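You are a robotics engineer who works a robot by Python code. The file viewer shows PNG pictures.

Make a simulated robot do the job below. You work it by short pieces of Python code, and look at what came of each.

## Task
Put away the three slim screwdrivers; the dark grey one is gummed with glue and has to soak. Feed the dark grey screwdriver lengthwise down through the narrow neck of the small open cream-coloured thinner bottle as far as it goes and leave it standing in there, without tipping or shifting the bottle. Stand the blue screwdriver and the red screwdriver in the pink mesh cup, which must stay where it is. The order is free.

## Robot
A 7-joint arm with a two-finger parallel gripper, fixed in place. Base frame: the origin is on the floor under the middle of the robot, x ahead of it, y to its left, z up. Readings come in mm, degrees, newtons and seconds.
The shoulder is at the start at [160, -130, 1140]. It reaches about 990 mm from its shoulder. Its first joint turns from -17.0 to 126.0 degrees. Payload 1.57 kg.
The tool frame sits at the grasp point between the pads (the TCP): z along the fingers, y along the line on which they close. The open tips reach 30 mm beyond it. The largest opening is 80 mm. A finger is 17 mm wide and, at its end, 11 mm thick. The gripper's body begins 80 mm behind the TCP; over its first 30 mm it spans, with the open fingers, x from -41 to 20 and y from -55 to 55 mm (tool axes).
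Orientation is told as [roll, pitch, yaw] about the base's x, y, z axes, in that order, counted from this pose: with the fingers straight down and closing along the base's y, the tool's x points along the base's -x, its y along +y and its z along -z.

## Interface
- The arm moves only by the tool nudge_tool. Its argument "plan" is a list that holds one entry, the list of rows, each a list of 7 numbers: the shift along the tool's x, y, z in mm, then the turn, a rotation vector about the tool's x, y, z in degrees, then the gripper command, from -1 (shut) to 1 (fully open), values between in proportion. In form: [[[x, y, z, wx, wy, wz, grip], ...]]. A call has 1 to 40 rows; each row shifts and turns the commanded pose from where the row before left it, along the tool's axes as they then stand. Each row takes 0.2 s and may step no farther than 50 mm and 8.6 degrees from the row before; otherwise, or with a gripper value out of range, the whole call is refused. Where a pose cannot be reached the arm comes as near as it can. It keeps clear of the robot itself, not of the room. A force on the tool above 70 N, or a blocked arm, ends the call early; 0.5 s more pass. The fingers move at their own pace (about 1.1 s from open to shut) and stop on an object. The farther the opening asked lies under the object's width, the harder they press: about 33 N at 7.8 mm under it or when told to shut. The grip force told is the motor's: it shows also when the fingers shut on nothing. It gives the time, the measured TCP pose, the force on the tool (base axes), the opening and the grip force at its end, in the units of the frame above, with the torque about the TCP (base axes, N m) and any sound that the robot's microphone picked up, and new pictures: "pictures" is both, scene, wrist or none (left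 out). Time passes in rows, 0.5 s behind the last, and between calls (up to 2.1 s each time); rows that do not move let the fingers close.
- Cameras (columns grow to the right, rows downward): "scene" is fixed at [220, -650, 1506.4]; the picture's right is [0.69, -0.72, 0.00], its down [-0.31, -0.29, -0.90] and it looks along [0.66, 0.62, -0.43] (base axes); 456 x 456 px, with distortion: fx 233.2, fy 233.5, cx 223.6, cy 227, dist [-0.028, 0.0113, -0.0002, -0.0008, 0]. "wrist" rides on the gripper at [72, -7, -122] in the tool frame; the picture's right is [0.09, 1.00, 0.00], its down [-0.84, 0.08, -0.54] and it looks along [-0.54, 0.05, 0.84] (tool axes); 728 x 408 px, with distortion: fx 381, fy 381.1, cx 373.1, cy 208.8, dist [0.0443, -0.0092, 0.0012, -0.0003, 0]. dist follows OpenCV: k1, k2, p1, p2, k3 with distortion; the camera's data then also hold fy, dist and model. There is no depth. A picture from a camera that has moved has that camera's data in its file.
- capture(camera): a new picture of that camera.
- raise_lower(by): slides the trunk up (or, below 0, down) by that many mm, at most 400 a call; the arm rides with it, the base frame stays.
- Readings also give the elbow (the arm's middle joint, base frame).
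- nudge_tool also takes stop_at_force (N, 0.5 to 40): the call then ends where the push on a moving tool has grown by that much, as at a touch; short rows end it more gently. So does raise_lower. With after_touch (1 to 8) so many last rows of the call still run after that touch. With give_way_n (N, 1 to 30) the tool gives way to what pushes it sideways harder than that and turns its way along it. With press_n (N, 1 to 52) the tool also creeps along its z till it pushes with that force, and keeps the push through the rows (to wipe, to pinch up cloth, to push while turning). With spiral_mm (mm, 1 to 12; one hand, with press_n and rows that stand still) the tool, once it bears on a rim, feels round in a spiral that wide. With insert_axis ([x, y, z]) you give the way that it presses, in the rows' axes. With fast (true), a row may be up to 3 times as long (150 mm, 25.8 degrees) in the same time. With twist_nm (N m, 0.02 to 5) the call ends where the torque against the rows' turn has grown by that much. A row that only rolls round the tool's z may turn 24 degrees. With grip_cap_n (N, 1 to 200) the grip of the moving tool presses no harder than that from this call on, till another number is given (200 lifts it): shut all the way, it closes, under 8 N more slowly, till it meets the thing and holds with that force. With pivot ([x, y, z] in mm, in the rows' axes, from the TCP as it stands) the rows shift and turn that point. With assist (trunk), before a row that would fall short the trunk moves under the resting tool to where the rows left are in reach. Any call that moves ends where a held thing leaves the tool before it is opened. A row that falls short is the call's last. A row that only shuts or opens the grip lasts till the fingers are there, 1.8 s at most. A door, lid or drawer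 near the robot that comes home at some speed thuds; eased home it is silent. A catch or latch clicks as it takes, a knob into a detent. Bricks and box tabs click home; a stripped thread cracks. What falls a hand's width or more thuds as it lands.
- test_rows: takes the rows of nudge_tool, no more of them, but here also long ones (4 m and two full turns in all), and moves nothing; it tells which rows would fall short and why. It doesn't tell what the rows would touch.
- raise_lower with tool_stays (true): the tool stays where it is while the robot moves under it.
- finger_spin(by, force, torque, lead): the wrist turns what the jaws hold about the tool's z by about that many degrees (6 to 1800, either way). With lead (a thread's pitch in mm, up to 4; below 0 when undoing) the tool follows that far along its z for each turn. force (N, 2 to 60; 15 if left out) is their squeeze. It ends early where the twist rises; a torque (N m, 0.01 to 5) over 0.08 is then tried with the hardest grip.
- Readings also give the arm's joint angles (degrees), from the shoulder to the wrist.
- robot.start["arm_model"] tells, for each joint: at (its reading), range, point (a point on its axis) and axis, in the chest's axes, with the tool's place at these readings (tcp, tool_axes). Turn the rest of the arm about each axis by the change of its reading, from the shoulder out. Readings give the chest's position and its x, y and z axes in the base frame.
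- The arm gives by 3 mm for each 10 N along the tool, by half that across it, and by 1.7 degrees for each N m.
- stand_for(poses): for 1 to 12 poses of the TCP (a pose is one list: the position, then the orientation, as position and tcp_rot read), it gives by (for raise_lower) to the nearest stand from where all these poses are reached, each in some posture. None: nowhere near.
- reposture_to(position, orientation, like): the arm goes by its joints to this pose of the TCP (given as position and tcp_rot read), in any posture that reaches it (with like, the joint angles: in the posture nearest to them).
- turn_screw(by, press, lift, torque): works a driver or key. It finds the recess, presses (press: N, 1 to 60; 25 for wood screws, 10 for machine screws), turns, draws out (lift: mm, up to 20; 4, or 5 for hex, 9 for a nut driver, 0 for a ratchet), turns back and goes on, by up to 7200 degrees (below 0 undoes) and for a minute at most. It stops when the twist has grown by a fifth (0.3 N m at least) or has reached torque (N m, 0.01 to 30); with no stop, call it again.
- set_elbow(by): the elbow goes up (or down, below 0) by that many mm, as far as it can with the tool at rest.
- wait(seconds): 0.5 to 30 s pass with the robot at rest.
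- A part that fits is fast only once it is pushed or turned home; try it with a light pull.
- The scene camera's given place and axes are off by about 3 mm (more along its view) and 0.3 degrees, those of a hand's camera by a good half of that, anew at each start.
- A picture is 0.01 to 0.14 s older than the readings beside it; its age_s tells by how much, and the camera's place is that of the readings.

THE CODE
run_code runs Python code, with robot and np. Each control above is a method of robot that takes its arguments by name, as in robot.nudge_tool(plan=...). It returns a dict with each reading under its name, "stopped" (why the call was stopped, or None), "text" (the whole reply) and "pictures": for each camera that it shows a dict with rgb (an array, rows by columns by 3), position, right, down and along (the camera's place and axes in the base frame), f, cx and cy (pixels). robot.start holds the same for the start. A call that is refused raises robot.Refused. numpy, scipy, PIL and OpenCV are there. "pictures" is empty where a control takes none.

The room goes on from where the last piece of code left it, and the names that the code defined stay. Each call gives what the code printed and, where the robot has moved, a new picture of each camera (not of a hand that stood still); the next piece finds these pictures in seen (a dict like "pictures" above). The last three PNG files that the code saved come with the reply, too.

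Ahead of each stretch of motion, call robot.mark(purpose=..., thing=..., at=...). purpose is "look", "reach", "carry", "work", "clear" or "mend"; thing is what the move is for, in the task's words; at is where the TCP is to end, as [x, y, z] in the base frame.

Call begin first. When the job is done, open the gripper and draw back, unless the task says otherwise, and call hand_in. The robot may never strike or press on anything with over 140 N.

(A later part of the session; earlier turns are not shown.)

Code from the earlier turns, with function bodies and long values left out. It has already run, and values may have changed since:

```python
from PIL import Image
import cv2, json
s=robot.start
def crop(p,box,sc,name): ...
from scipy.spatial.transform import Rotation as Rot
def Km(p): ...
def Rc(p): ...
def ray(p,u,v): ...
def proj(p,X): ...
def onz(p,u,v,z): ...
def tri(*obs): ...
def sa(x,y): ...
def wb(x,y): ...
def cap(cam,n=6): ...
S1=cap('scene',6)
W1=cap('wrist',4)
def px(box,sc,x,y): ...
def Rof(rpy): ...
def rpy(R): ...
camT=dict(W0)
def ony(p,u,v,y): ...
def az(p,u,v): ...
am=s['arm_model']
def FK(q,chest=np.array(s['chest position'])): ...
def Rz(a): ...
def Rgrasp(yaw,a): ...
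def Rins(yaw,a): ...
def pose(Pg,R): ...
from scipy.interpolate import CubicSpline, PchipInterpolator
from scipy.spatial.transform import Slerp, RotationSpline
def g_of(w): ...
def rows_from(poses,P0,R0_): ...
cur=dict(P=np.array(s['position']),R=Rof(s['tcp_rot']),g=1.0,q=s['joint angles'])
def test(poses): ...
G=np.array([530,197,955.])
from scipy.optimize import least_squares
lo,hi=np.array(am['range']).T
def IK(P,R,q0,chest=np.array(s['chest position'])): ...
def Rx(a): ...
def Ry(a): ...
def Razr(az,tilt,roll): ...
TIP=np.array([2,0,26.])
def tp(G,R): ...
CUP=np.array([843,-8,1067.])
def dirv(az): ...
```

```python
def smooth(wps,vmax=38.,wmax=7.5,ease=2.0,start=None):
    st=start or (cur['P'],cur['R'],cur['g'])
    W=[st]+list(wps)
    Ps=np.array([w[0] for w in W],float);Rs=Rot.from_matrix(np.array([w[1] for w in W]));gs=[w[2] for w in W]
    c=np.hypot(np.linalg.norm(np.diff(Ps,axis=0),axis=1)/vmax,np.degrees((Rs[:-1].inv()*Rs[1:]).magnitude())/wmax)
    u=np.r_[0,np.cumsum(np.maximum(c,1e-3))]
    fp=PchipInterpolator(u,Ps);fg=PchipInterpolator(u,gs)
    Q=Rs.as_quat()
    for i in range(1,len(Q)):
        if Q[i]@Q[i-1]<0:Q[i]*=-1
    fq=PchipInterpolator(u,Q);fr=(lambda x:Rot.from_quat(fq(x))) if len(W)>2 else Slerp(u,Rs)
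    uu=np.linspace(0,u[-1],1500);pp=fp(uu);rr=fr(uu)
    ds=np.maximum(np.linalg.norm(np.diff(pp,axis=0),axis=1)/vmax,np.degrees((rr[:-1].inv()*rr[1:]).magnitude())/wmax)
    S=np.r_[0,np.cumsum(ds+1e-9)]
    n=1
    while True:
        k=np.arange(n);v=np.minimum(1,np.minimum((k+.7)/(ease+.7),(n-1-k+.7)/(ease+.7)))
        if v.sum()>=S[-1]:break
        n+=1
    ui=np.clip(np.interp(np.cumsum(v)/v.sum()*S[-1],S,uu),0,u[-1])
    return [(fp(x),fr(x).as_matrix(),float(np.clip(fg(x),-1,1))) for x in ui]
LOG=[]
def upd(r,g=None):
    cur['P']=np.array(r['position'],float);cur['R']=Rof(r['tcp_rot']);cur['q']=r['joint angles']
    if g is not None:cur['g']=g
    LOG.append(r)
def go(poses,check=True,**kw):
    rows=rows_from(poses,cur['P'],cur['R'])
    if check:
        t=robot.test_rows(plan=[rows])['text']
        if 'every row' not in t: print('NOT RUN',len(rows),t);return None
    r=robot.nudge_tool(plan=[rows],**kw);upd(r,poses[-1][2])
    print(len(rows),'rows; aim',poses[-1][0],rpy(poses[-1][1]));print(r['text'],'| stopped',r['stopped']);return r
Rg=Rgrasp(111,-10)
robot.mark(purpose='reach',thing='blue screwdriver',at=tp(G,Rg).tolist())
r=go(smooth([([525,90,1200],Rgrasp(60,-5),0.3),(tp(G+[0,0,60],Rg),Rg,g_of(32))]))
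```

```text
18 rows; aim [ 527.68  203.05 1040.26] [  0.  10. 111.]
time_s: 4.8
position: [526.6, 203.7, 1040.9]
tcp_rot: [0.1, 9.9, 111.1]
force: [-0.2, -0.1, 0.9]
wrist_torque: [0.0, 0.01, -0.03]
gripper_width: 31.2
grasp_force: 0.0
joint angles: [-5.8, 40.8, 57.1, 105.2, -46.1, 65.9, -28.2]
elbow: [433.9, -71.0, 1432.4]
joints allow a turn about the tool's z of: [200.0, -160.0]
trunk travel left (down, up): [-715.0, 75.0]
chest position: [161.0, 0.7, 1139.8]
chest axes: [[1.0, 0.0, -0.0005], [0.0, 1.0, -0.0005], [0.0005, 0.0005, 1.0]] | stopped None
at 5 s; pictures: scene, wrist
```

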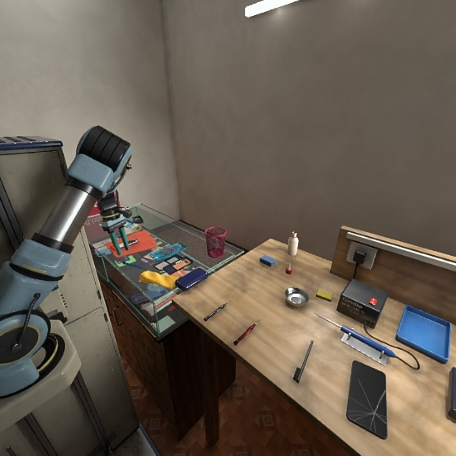

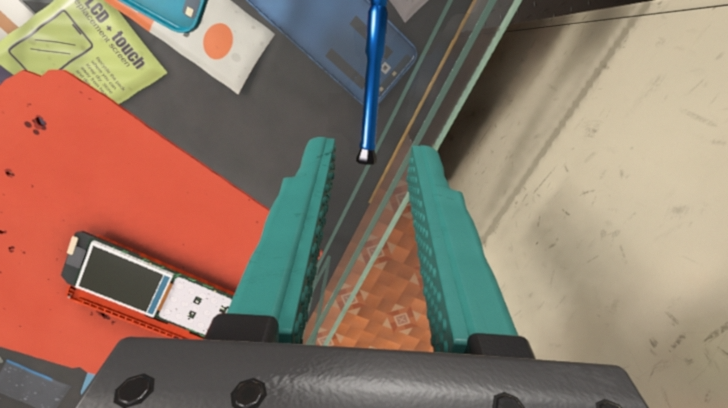

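```python
W2=cap('wrist',4)
r=robot.capture(camera='wrist');print({k:v for k,v in r.items() if k!='pictures'})
print({k:v for k,v in W2.items() if k!='rgb'})
print(cur['R'].T@(W2['position']-cur['P']))
crop(W2,(280,0,460,200),6,'a.png')
```

```text
{'stopped': None, 'text': 'taken', 'taken': ''}
{'position': array([ 552.1,  158.7, 1173.9]), 'right': array([-0.9 , -0.44,  0.02]), 'down': array([-0.4 ,  0.83,  0.39]), 'along': array([-0.19,  0.34, -0.92]), 'f': 381.0, 'cx': 373.1, 'cy': 208.8, 'fy': 381.1, 'dist': array([ 0.04, -0.01,  0.  , -0.  ,  0.  ]), 'model': 'radial', 'age_s': 0.026, 'sd': np.float64(5.741096453956703)}
[  73.27   -7.38 -122.24]
at 5 s; pictures: a.png
```

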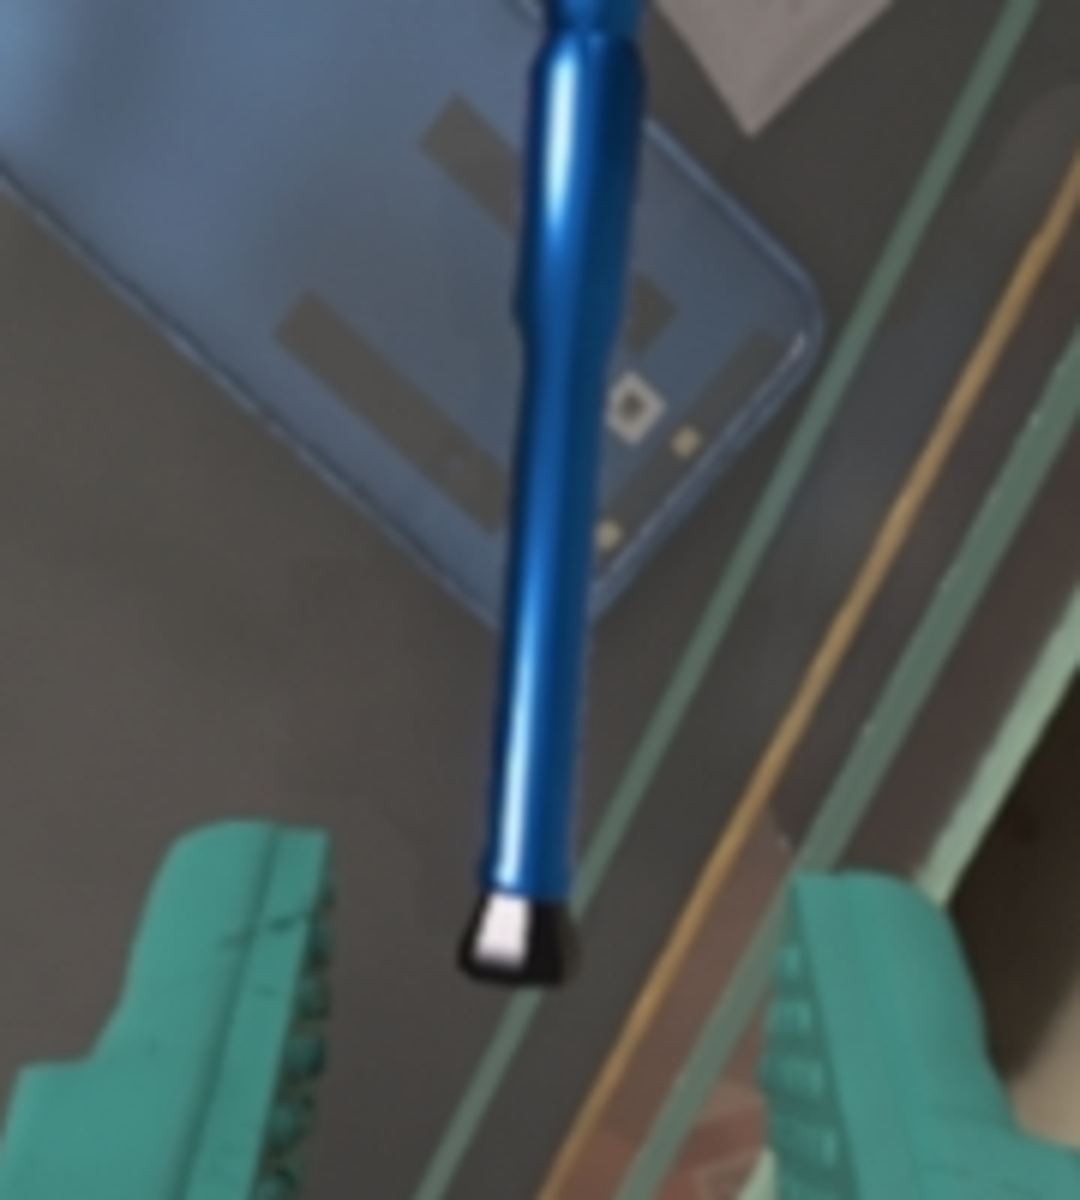

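```python
Ba=(280,0,460,200);Bb=(420,90,580,190)
A=lambda x,y:(W2,*px(Ba,6,x,y)); Bq=lambda x,y:(W1,*px(Bb,8,x,y))
print('cap/handle',*tri(A(523,897),Bq(952,300)))
print('butt',*tri(A(519,968),Bq(1000,290)))
print('groove',*tri(A(592,25),Bq(497,417)))
for z in (955,957):
  for q in [(519,968),(523,897),(550,560),(570,320),(589,70)]: print(z,q,onz(*A(*q),z))
print('w',np.linalg.norm(onz(*A(503,600),956)-onz(*A(593,608),956)),np.linalg.norm(onz(*A(458,958),956)-onz(*A(580,968),956)),np.linalg.norm(onz(*A(522,200),956)-onz(*A(636,208),956)))
for (x,y,yy) in [(328,830,-15.6),(792,873,15.6)]:
    print(ony(camT,*A(x,y)[1:],yy)); o,d=ray(camT,*A(x,y)[1:]);print(' at z=30',o+d*(30-o[2])/d[2])
for (x,y) in [(550,269),(554,338),(940,302),(924,368)]:
    o,d=ray(camT,*wb(x,y)[1:]);print(' at z=30',o+d*(30-o[2])/d[2])
print(FK(cur['q'],np.array(LOG[-1]['chest position']))[0], W2['position']-cur['R']@np.array([72,-7,-122]))
```

```text
cap/handle [527.03 209.25 951.95] [0.76 0.76]
butt [524.32 215.8  953.09] [0.92 0.92]
groove [554.17 138.93 952.85] [1.05 1.05]
955 (519, 968) [525.   214.47 955.  ]
955 (523, 897) [527.76 207.89 955.  ]
955 (550, 560) [539.23 178.49 955.  ]
955 (570, 320) [546.54 159.55 955.  ]
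955 (589, 70) [553.67 141.51 955.  ]
957 (519, 968) [525.25 213.97 957.  ]
957 (523, 897) [527.98 207.44 957.  ]
957 (550, 560) [539.35 178.31 957.  ]
957 (570, 320) [546.6  159.55 957.  ]
957 (589, 70) [553.66 141.66 957.  ]
w 8.323525761611595 12.01156023387544 9.839469133922616
[ 17.3  -15.6   11.32]
 at z=30 [  9.47 -16.91  30.  ]
[10.62 15.6  26.68]
 at z=30 [ 9.22 16.09 30.  ]
 at z=30 [  8.78 -41.74  30.  ]
 at z=30 [ -7.38 -41.68  30.  ]
 at z=30 [ 8.84 41.36 30.  ]
 at z=30 [-7.41 41.47 30.  ]
[ 527.23  202.7  1041.43] [ 527.39  202.71 1041.35]
at 5 s; pictures: none, as the robot has not moved
```

```python
TIP=np.array([0,0,30.])
def FKr(r):
    p,R,_=FK(r['joint angles'],np.zeros(3));C=np.array(r['chest axes']).T
    U,_,Vt=np.linalg.svd(C@R);return C@p+np.array(r['chest position']),U@Vt
def upd(r,g=None):
    p,R=FKr(r);cur['P']=p;cur['R']=R;cur['q']=r['joint angles']
    if g is not None:cur['g']=g
    LOG.append(r)
upd(LOG[-1]);print(cur['P'],rpy(cur['R']))
def lin(P1,R1,g,n):
    sl=Slerp([0,1],Rot.from_matrix([cur['R'],R1]))
    return [(cur['P']+(np.array(P1)-cur['P'])*t,sl(t).as_matrix(),g) for t in np.linspace(0,1,n+1)[1:]]
Rg=Rgrasp(111.4,-10);G=np.array([531.6,197.5,949.8])
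r=go(smooth([(tp(G+[0,0,6],Rg),Rg,g_of(24))],vmax=22,ease=1))
r=go(lin(tp(G,Rg),Rg,g_of(24),4),stop_at_force=4)
print(cur['P'],rpy(cur['R']))
```

```text
[ 527.19  202.65 1041.15] [  0.14   9.86 111.03]
4 rows; aim [529.7  202.35 985.34] [  0.   10.  111.4]
time_s: 5.9
position: [528.7, 201.3, 985.6]
tcp_rot: [-0.1, 10.3, 111.3]
force: [0.5, 0.1, 0.3]
wrist_torque: [0.02, 0.0, 0.02]
gripper_width: 23.9
grasp_force: 0.1
joint angles: [-6.5, 47.1, 56.3, 107.2, -54.0, 63.2, -22.4]
elbow: [466.6, -62.4, 1395.9]
joints allow a turn about the tool's z of: [200.0, -160.0]
trunk travel left (down, up): [-715.0, 75.0]
chest position: [160.2, 0.3, 1138.7]
chest axes: [[1.0, 0.0, -0.0005], [0.0, 1.0, -0.0005], [0.0005, 0.0005, 1.0]] | stopped None
4 rows; aim [529.7  202.35 979.34] [  0.   10.  111.4]
time_s: 7.5
position: [530.6, 201.7, 981.9]
tcp_rot: [-0.1, 10.3, 111.1]
force: [0.1, 0.5, -0.4]
wrist_torque: [-0.02, 0.03, 0.0]
gripper_width: 23.9
grasp_force: 0.2
joint angles: [-6.8, 47.6, 55.8, 107.0, -54.3, 62.9, -22.3]
elbow: [467.3, -59.8, 1395.7]
joints allow a turn about the tool's z of: [200.0, -160.0]
trunk travel left (down, up): [-714.0, 76.0]
chest position: [160.2, 0.4, 1138.7]
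chest axes: [[1.0, 0.0, -0.0005], [0.0, 1.0, -0.0005], [0.0005, 0.0005, 1.0]]
stopped in row 4: the force on the tool changed by as much as was asked; the commanded pose now lies on the row's line, as far along as the tool got | stopped stopped in row 4: the force on the tool changed by as much as was asked; the commanded pose now lies on the row's line, as far along as the tool got
[529.87 201.88 981.23] [ -0.07  10.23 111.19]
at 8 s; pictures: scene, wrist
```

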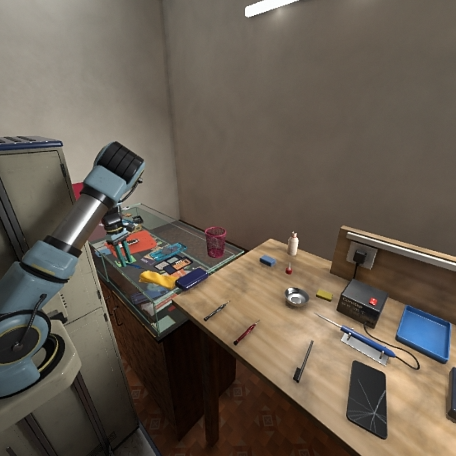

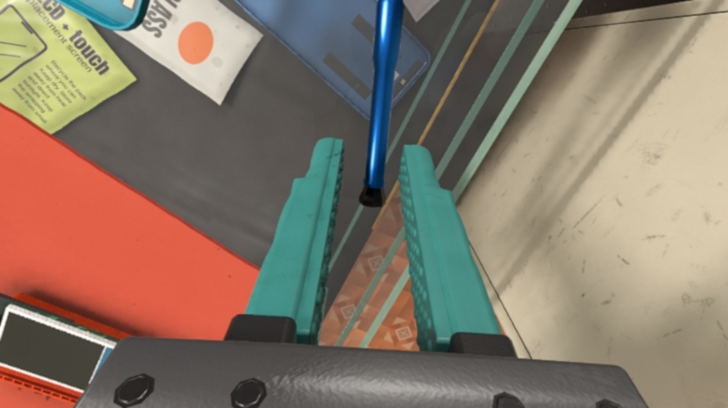

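```python
W3=seen['wrist']
r=robot.nudge_tool(plan=[[[0,0,0,0,0,0,-1]]],grip_cap_n=22);upd(r,-1);print(r['text']);print(cur['P'],rpy(cur['R']))
W4=cap('wrist',3);crop(W4,(280,0,460,240),5,'a.png')
print(Rz(0)@(W4['position']-cur['R']@np.array([72,-7,-122])))
```

```text
time_s: 8.7
position: [530.6, 201.5, 981.7]
tcp_rot: [0.1, 9.9, 111.3]
force: [0.6, 0.8, 1.7]
mean force: [-0.07, 0.05, 0.5]
wrist_torque: [0.02, -0.02, -0.03]
gripper_width: 8.7
grasp_force: 22.0
joint angles: [-6.6, 47.7, 56.0, 107.0, -54.1, 62.8, -22.6]
elbow: [465.0, -61.3, 1392.7]
joints allow a turn about the tool's z of: [200.0, -160.0]
trunk travel left (down, up): [-714.0, 76.0]
chest position: [160.2, 0.4, 1138.8]
chest axes: [[1.0, 0.0, -0.0005], [0.0, 1.0, -0.0005], [0.0005, 0.0005, 1.0]]
[529.24 202.22 981.25] [  0.15   9.9  111.34]
[530.   203.56 981.05]
at 9 s; pictures: scene, wrist, a.png
```

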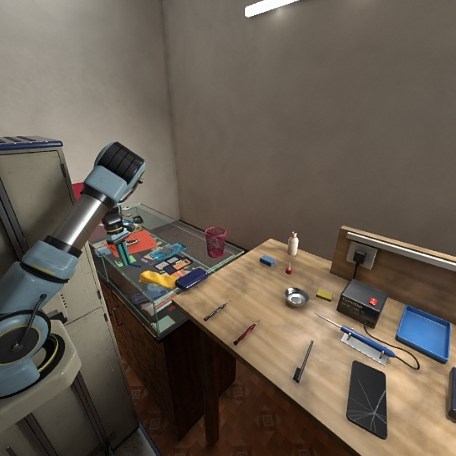

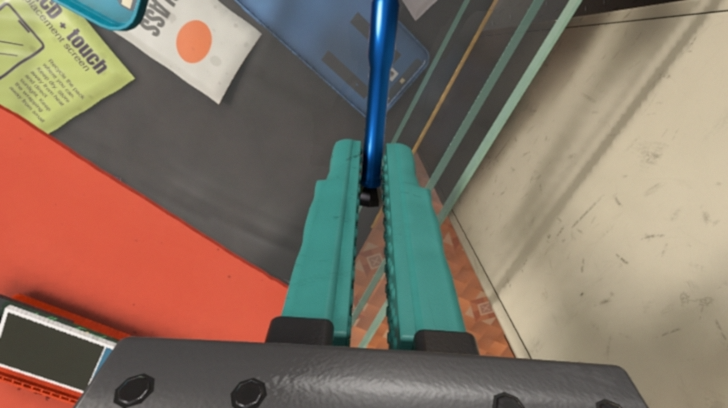

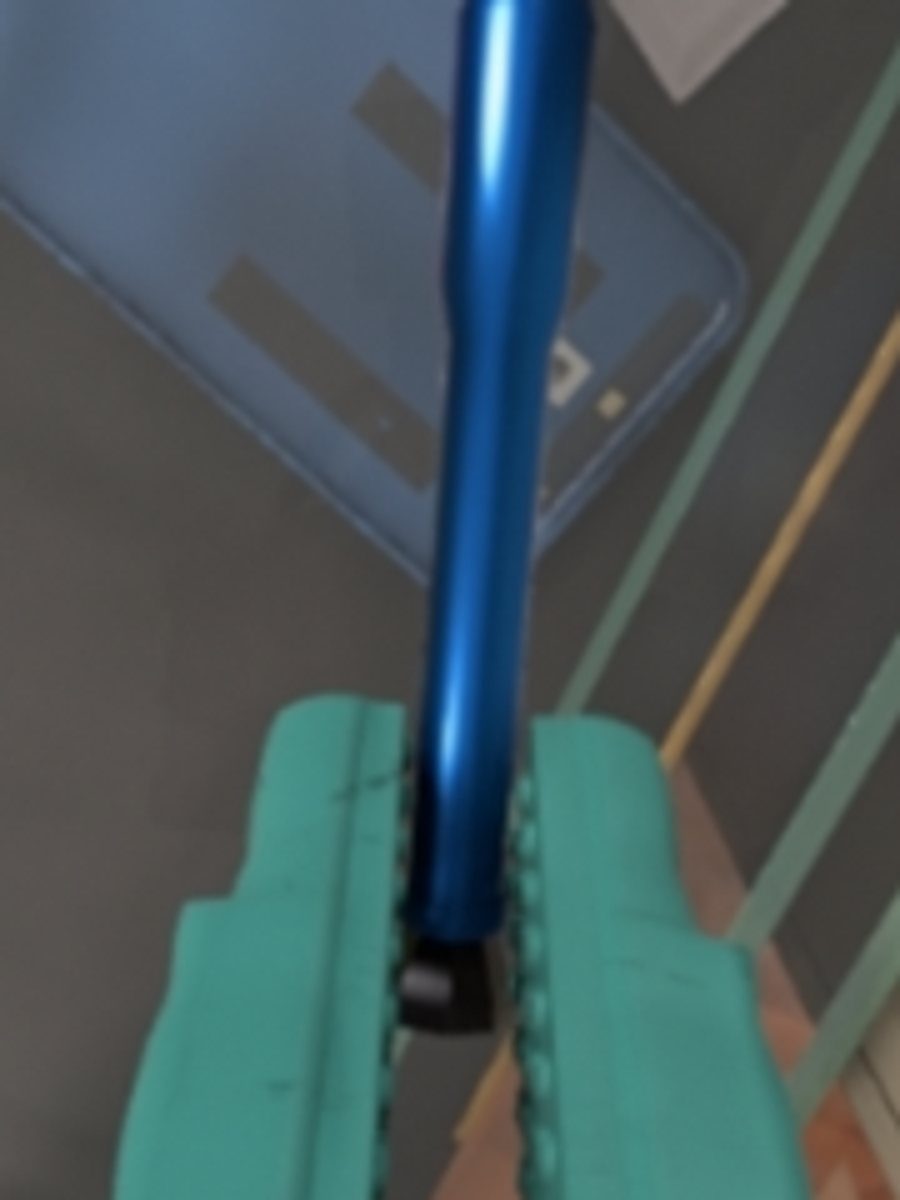

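```python
def circ(c,r,n=90):
    t=np.linspace(0,2*np.pi,n);return np.c_[c[0]+r*np.cos(t),c[1]+r*np.sin(t),np.full(n,c[2])]
def overlay(p,box,sc,curves,name,gamma=1.):
    im=Image.fromarray((255*(p['rgb']/255.)**gamma).astype(np.uint8)).crop(box);im=np.array(im.resize((int(im.width*sc),int(im.height*sc)),Image.BICUBIC))
    for c in curves:
        for u,v in proj(p,c):
            x,y=(u-box[0]+.5)*sc-.5,(v-box[1]+.5)*sc-.5
            if abs(x)<1e4 and abs(y)<1e4: cv2.circle(im,(int(round(x)),int(round(y))),2,(0,255,0),-1)
    Image.fromarray(im).save(name)
cs=[circ([842.5,-8,1066],44,40),circ([842.5,-8,950],35,40)]
overlay(W1,(310,255,410,360),9,cs,'a.png');overlay(S1,(195,215,240,265),18,cs,'b.png')
```

```text
at 9 s; pictures: a.png, b.png
```

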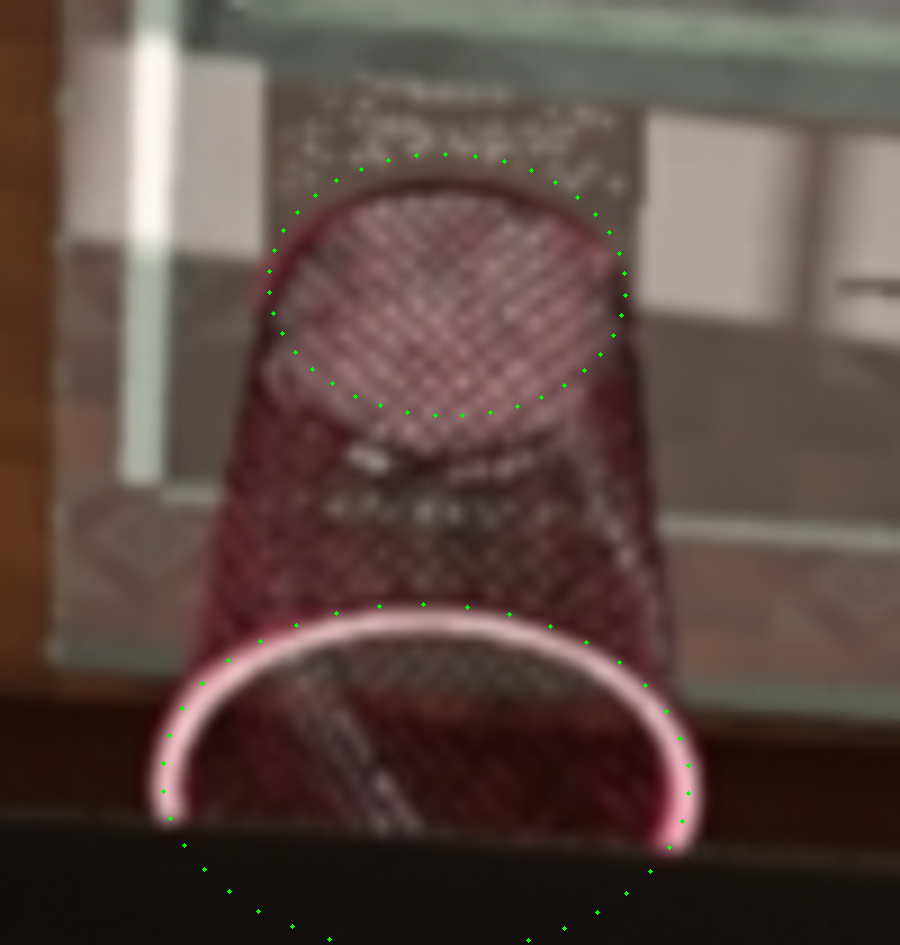

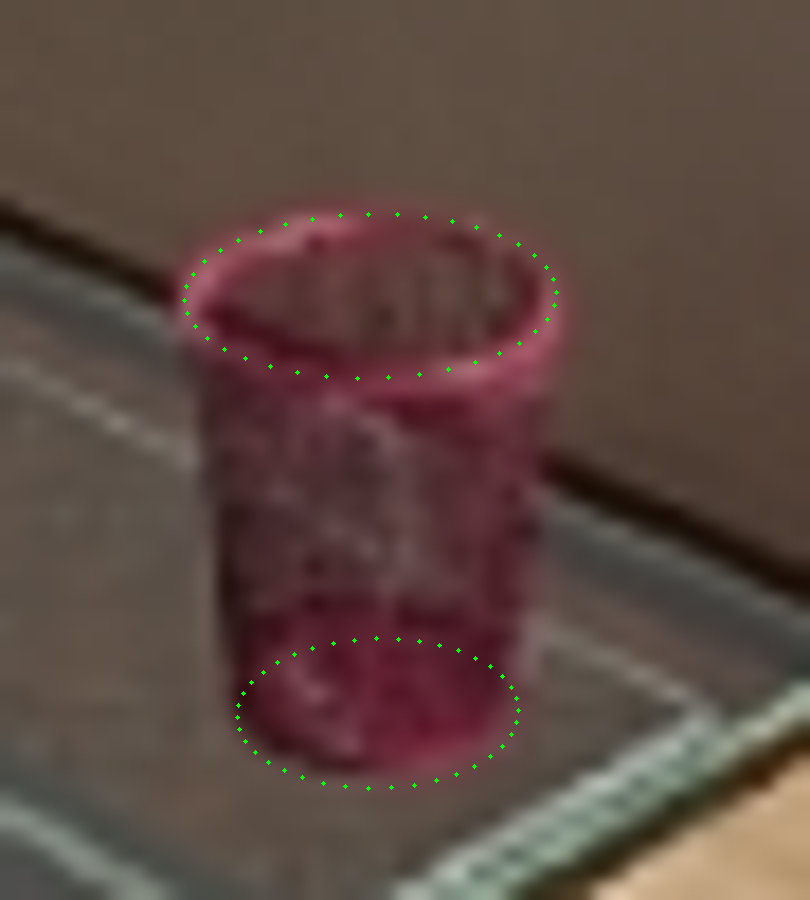

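```python
CUP=np.array([849,-7,1063.])
cs=[circ(CUP,44,40),circ([849,-7,950],35,40)]
overlay(W1,(310,255,410,360),9,cs,'a.png');overlay(S1,(195,215,240,265),18,cs,'b.png')
def upd(r,g=None):
    p,R=FKr(r);cur['P']=(p+np.array(r['position']))/2;cur['R']=Rot.from_matrix([R,Rof(r['tcp_rot'])]).mean().as_matrix();cur['q']=r['joint angles']
    if g is not None:cur['g']=g
    LOG.append(r)
upd(LOG[-1])
inT=lambda X:cur['R'].T@(np.array(X)-cur['P'])
bG=inT([531.3,197.6,955.3]);bTip=inT([565.5,110,954.5]);bButt=inT([524.5,215.5,955.5]);print(bG,bTip,bButt)
azc=50
Rf=Rgrasp(azc,55);Gf=np.r_[CUP[:2],1047]+14*dirv(azc);Pf=Gf-Rf@bG
print('tip',Pf+Rf@bTip-CUP,'butt',Pf+Rf@bButt-CUP)
Ra=Rgrasp(azc,63);Pa=(CUP+[0,0,22]-14*dirv(azc))-Ra@bTip
Rm=Rgrasp(85,22)
path=smooth([(cur['P']+[4,-2,55],cur['R'],-1),(np.array([680,125,1165.])-Rm@bG,Rm,-1),(Pa,Ra,-1)])
for p_,R_,g_ in path: print(p_+R_@bTip, p_+R_@np.array([72,-7,-122]))
print(test(path+[(Pf,Rf,-1)])['text'])
```

```text
[-0.1   0.21 26.55] [92.41  0.16 43.51] [-18.92   0.04  23.06]
tip [ -16.14  -19.31 -101.5 ] butt [14.23 16.7   1.42]
[565.72 109.93 964.03] [ 555.08  157.9  1123.56]
[567.05 109.27 987.15] [ 556.41  157.24 1146.67]
[ 572.03  106.47 1022.94] [ 561.76  153.81 1182.68]
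[ 581.67   99.34 1052.17] [ 574.84  140.27 1213.84]
[ 594.31   89.72 1074.93] [ 592.54  119.33 1239.19]
[ 609.11   79.29 1092.63] [ 612.29   94.06 1258.87]
[ 625.12   69.38 1105.37] [ 631.72   67.7  1272.15]
[ 642.3    60.21 1113.51] [ 650.06   41.73 1279.22]
[ 661.76   51.02 1116.41] [ 667.72   15.77 1279.45]
[ 684.68   40.73 1111.32] [ 684.52  -10.57 1270.16]
[ 707.16   31.18 1105.2 ] [ 698.47  -34.77 1258.29]
[ 729.04   22.53 1099.86] [ 710.14  -56.39 1245.72]
[ 750.84   14.42 1095.3 ] [ 720.34  -75.51 1232.57]
[ 772.92    6.54 1091.52] [ 729.7   -92.23 1218.96]
[ 795.51   -1.43 1088.54] [ 738.76 -106.66 1205.03]
[ 818.74   -9.77 1086.33] [ 747.98 -118.94 1190.91]
[ 833.74  -15.34 1085.33] [ 754.06 -125.65 1181.99]
[ 840.    -17.72 1085.  ] [ 756.65 -128.2  1178.32]
every row is in reach
at 9 s; pictures: scene, wrist, a.png, b.png
```

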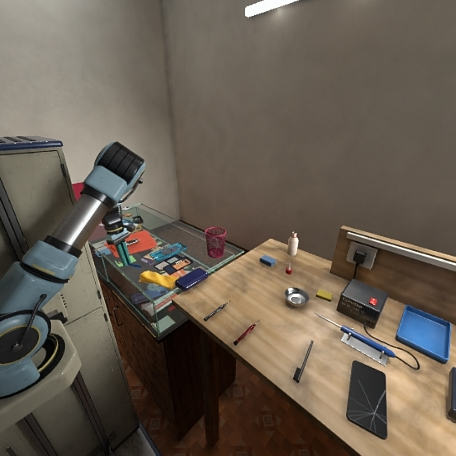

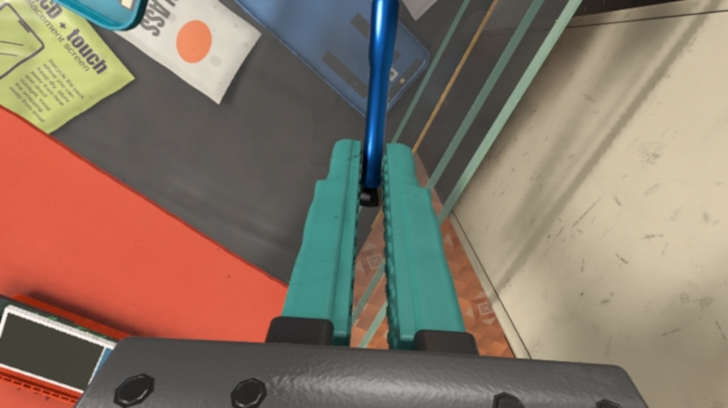

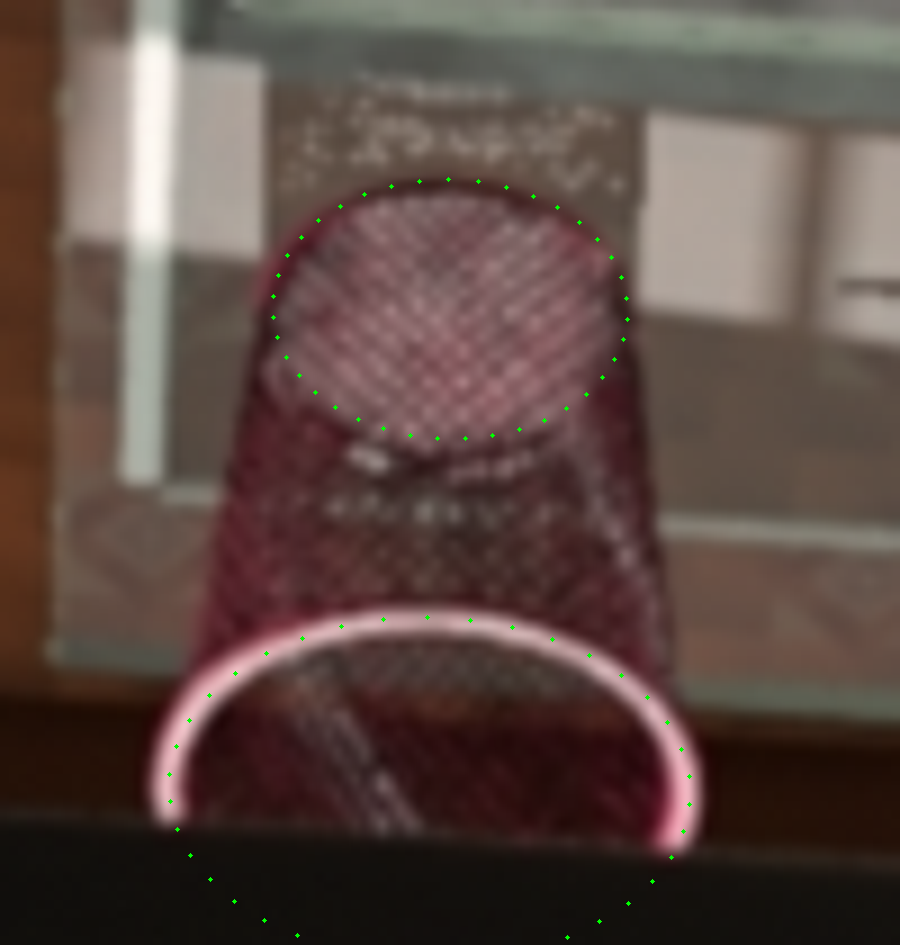

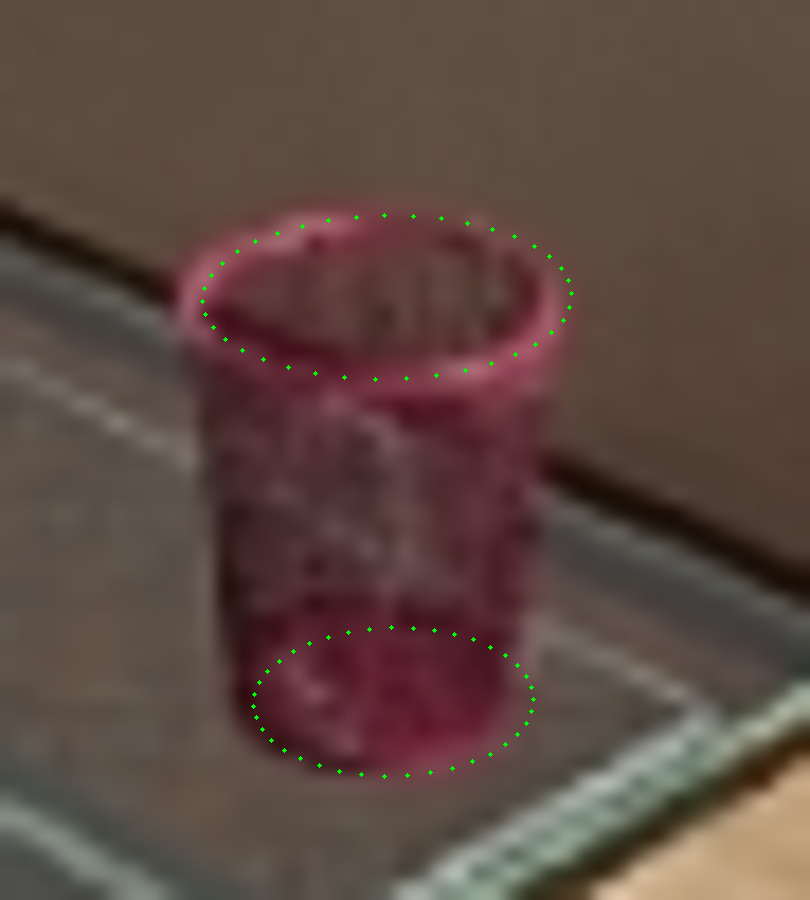

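```python
CUP=np.array([848,-7,1064.])
Gf=np.r_[CUP[:2],1048]+15*dirv(azc);Pf=Gf-Rf@bG
Pa=(CUP+[0,0,24]-14*dirv(azc))-Ra@bTip
path=smooth([(cur['P']+[4,-2,55],cur['R'],-1),(np.array([680,125,1150.])-Rm@bG,Rm,-1),(Pa,Ra,-1)])
robot.mark(purpose='carry',thing='blue screwdriver',at=Pf.tolist())
r=go(path)
S5=cap('scene',3);W5=cap('wrist',3)
toB=lambda X:cur['P']+np.array(X)@cur['R'].T
overlay(S5,(170,170,270,270),9,[toB([bTip,bButt])],'a.png');crop(W5,(280,0,460,240),4,'b.png')
```

```text
18 rows; aim [ 841.17  -15.39 1190.09] [  0. -63.  50.]
time_s: 13.4
position: [841.7, -13.5, 1189.5]
tcp_rot: [-0.6, -63.2, 50.6]
force: [0.9, -0.1, 0.1]
wrist_torque: [0.02, 0.02, 0.0]
gripper_width: 8.7
grasp_force: 22.4
joint angles: [48.7, 57.4, 78.2, 94.6, -23.2, 17.9, -38.5]
elbow: [418.9, -363.0, 1351.0]
joints allow a turn about the tool's z of: [280.0, -170.0]
trunk travel left (down, up): [-714.0, 76.0]
chest position: [160.4, -0.8, 1139.1]
chest axes: [[1.0, 0.0, -0.0006], [0.0, 1.0, 0.0001], [0.0006, -0.0001, 1.0]] | stopped None
at 13 s; pictures: scene, wrist, a.png, b.png
```

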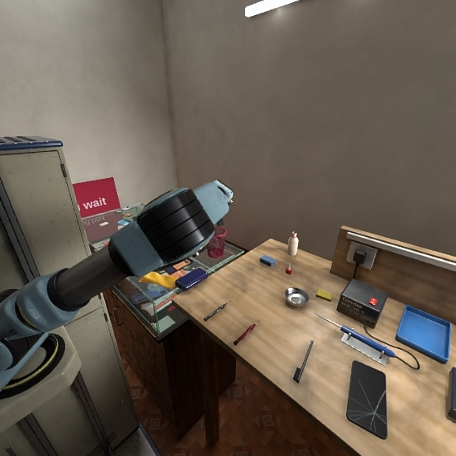

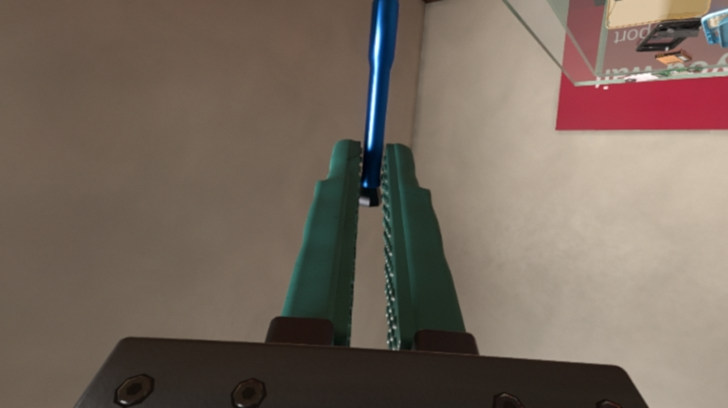

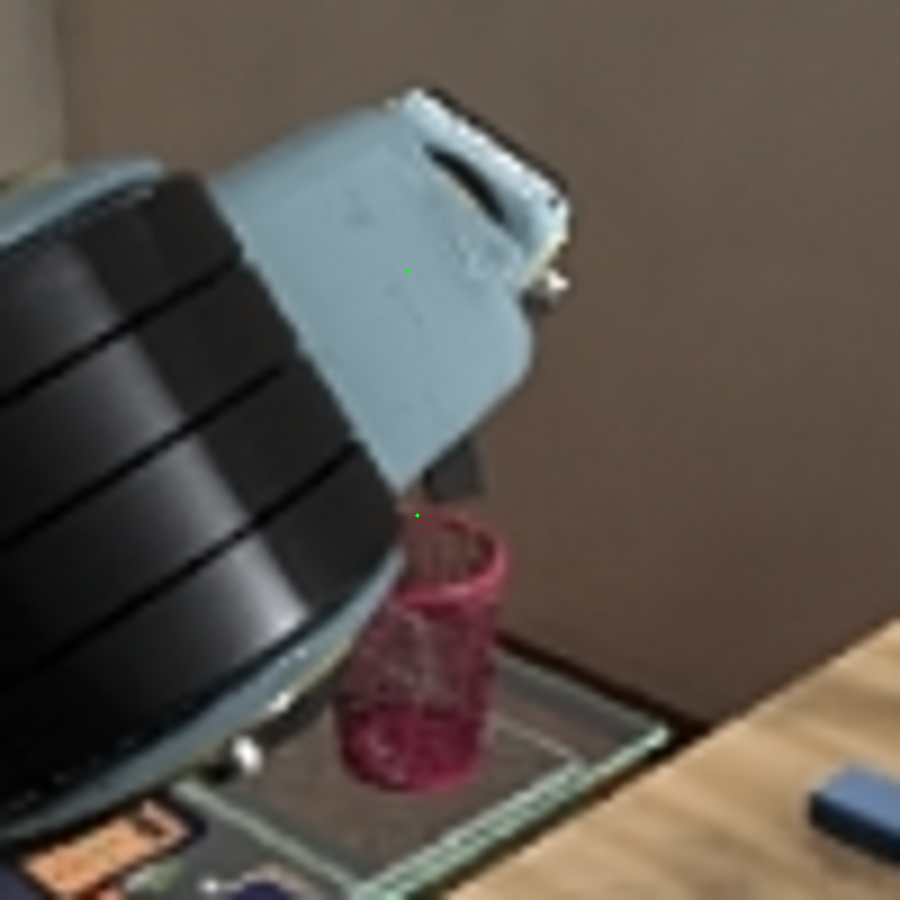

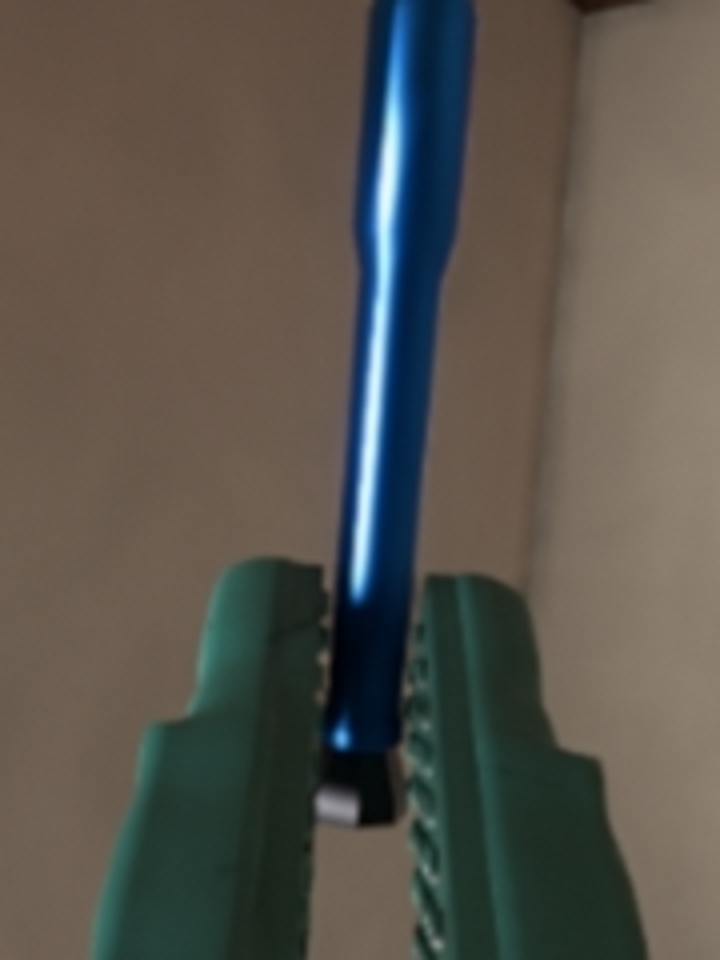

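```python
r=go(smooth([(Pf+[0,0,20]-2*dirv(azc),Rf,-1)],vmax=24,ease=1))
W6=cap('wrist',3)
overlay(W6,(220,0,540,260),3.5,[circ(CUP,44,40)],'a.png',0.7)
```

```text
6 rows; aim [ 842.5   -13.88 1083.15] [  0. -55.  50.]
time_s: 15.0
position: [842.1, -12.5, 1084.2]
tcp_rot: [0.4, -54.9, 49.6]
force: [0.3, 0.3, -1.0]
wrist_torque: [0.01, 0.01, 0.01]
gripper_width: 8.7
grasp_force: 22.6
joint angles: [42.9, 59.1, 66.9, 95.8, -25.7, 15.1, -37.8]
elbow: [444.2, -344.8, 1334.5]
joints allow a turn about the tool's z of: [290.0, -170.0]
trunk travel left (down, up): [-714.0, 76.0]
chest position: [160.4, -0.8, 1139.1]
chest axes: [[1.0, 0.0, -0.0006], [0.0, 1.0, 0.0], [0.0006, 0.0, 1.0]] | stopped None
at 15 s; pictures: scene, wrist, a.png
```

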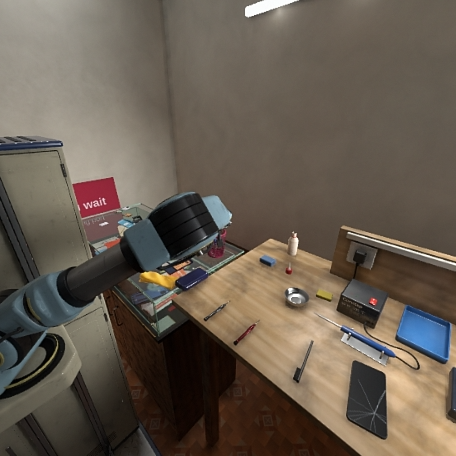

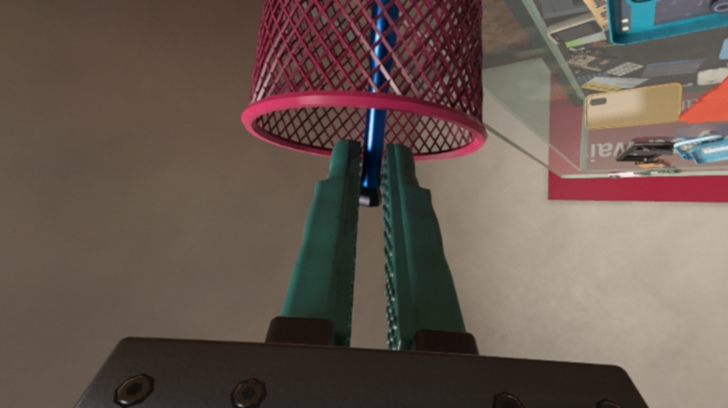

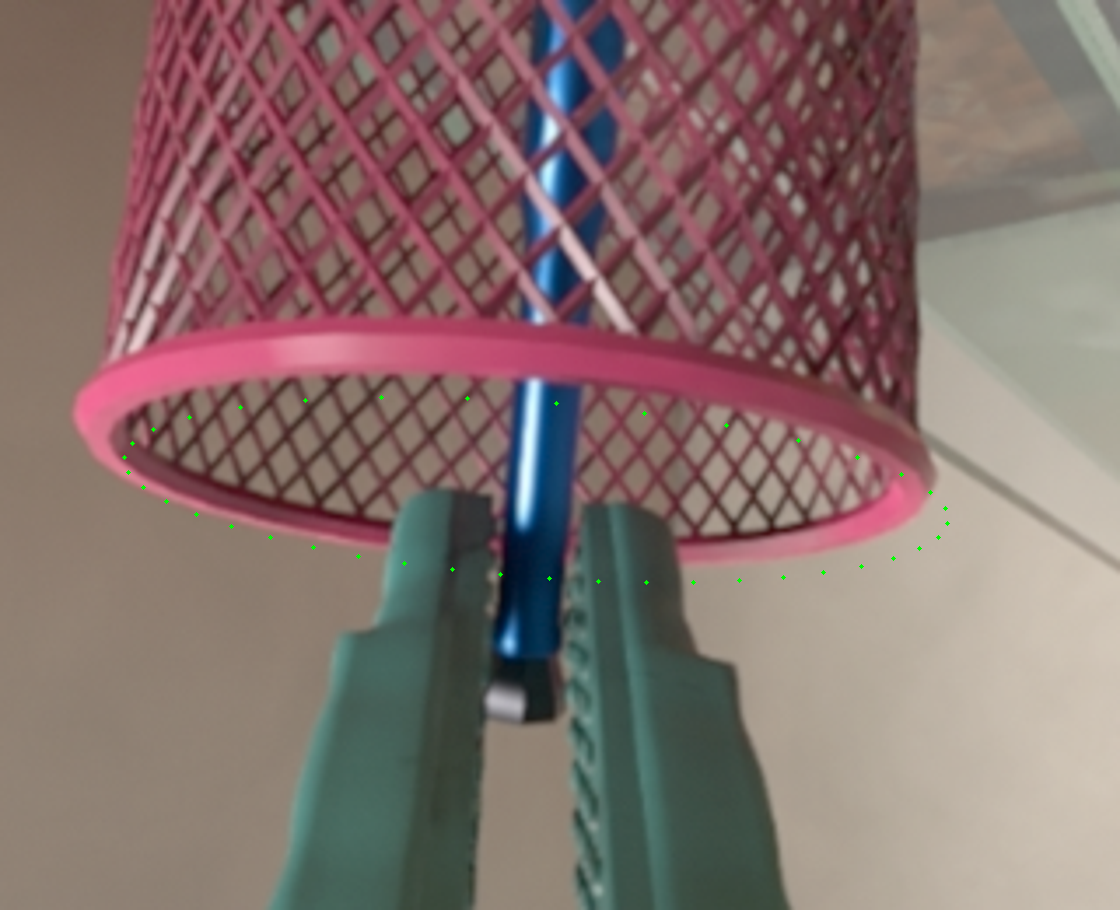

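```python
def fitcirc(obs,x0,fixr=None):
    def f(x):
        r=fixr or x[3];out=[]
        for p,pts in obs:
            c=proj(p,circ(x[:3],r,1500))
            for q in pts:
                i=np.argmin(np.linalg.norm(c[:-1]-q,axis=1));t=c[i+1]-c[i];t/=np.linalg.norm(t);d=np.array(q)-c[i];out.append(t[0]*d[1]-t[1]*d[0])
        return np.array(out)
    r=least_squares(f,x0,diff_step=1e-5);return r.x,r.fun
B6=(220,0,540,260);B1=(310,255,410,360)
o6=[px(B6,3.5,*q) for q in [(94,420),(150,378),(250,356),(400,347),(600,357),(750,385),(860,425),(916,475),(850,528),(720,550),(350,530),(200,496)]]
o1=[px(B1,9,*q) for q in [(166,790),(185,715),(250,660),(340,628),(430,620),(520,630),(610,670),(670,735),(687,800)]]
x,res=fitcirc([(W6,o6),(W1,o1)],[849,-7,1060,44]);print(x,res)
x2,res=fitcirc([(W6,o6)],[849,-7,1060,44],44.3);print(x2,res)
```

```text
[ 851.82   -7.51 1059.74   44.46] [ 0.46 -1.33 -0.79 -0.01  1.33  1.29  0.52  0.03 -0.51 -0.13  0.28  1.18
 -0.13 -0.1  -0.62 -0.94 -1.02 -0.69 -0.62 -0.53  0.06]
[ 851.24   -8.09 1059.93   44.  ] [ 0.44 -1.37 -0.85 -0.09  1.22  1.14  0.3  -0.41 -0.64 -0.19  0.26  1.17]
at 15 s; pictures: none, as the robot has not moved
```

```python
CUP=np.array([851.5,-8,1060.])
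Gf=np.r_[CUP[:2],1042]+16*dirv(azc);Pf=Gf-Rf@bG
robot.mark(purpose='carry',thing='blue screwdriver',at=Pf.tolist())
r=go(lin(Pf,Rf,-1,6),stop_at_force=3)
if r and not r['stopped']:
    robot.mark(purpose='clear',thing='blue screwdriver',at=(Pf-50*Rf[:,2]+[0,0,20]).tolist())
    r=robot.nudge_tool(plan=[[[0,0,0,0,0,0,g_of(18)]]]);upd(r,g_of(18));print(r['text'])
```

```text
6 rows; aim [ 847.93  -12.58 1057.15] [  0. -55.  50.]
time_s: 17.0
position: [849.0, -13.6, 1058.5]
tcp_rot: [-0.2, -55.1, 50.4]
force: [0.5, -0.6, -0.5]
wrist_torque: [-0.01, 0.0, 0.03]
gripper_width: 8.7
grasp_force: 22.4
joint angles: [41.9, 61.9, 65.5, 95.0, -26.9, 13.7, -39.3]
elbow: [454.6, -345.2, 1314.7]
joints allow a turn about the tool's z of: [290.0, -170.0]
trunk travel left (down, up): [-715.0, 75.0]
chest position: [160.4, -0.7, 1139.1]
chest axes: [[1.0, 0.0, -0.0006], [0.0, 1.0, 0.0], [0.0006, 0.0, 1.0]]
stopped in row 6: the force on the tool changed by as much as was asked; the commanded pose now lies on the row's line, as far along as the tool got | stopped stopped in row 6: the force on the tool changed by as much as was asked; the commanded pose now lies on the row's line, as far along as the tool got
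at 17 s; pictures: scene, wrist
```

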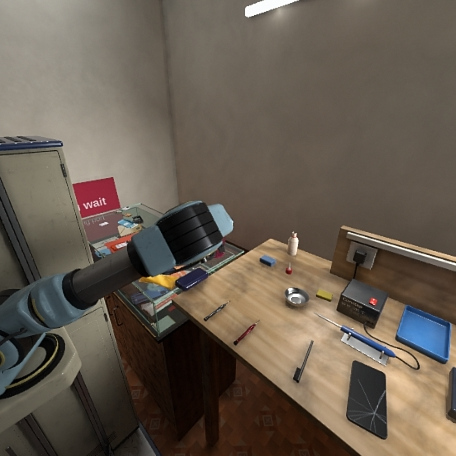

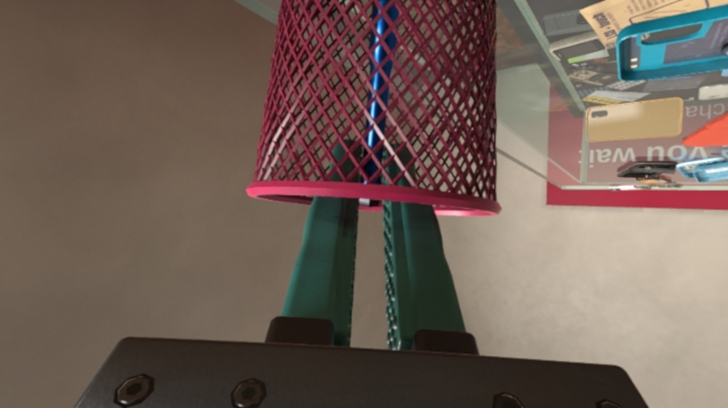

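```python
print('tip',toB(bTip))
robot.mark(purpose='clear',thing='blue screwdriver',at=(Pf-50*Rf[:,2]+[0,0,25]).tolist())
r=robot.nudge_tool(plan=[[[0,0,0,0,0,0,g_of(18)]]]);upd(r,g_of(18));print(r['text'])
W7=cap('wrist',3)
overlay(W7,(220,0,540,260),3.5,[circ(CUP,44.3,40)],'a.png',0.7)
```

```text
tip [837.46 -26.75 957.7 ]
time_s: 17.6
position: [848.9, -13.2, 1058.5]
tcp_rot: [-0.2, -55.0, 50.3]
force: [0.1, -0.4, 0.2]
mean force: [0.23, -0.39, 0.12]
wrist_torque: [0.02, 0.01, -0.01]
gripper_width: 18.0
grasp_force: 0.0
joint angles: [41.9, 61.9, 65.5, 95.0, -26.9, 13.7, -39.3]
elbow: [454.6, -345.2, 1314.7]
joints allow a turn about the tool's z of: [290.0, -170.0]
trunk travel left (down, up): [-715.0, 75.0]
chest position: [160.4, -0.8, 1139.1]
chest axes: [[1.0, 0.0, -0.0006], [0.0, 1.0, 0.0001], [0.0006, -0.0001, 1.0]]
at 18 s; pictures: scene, wrist, a.png
```

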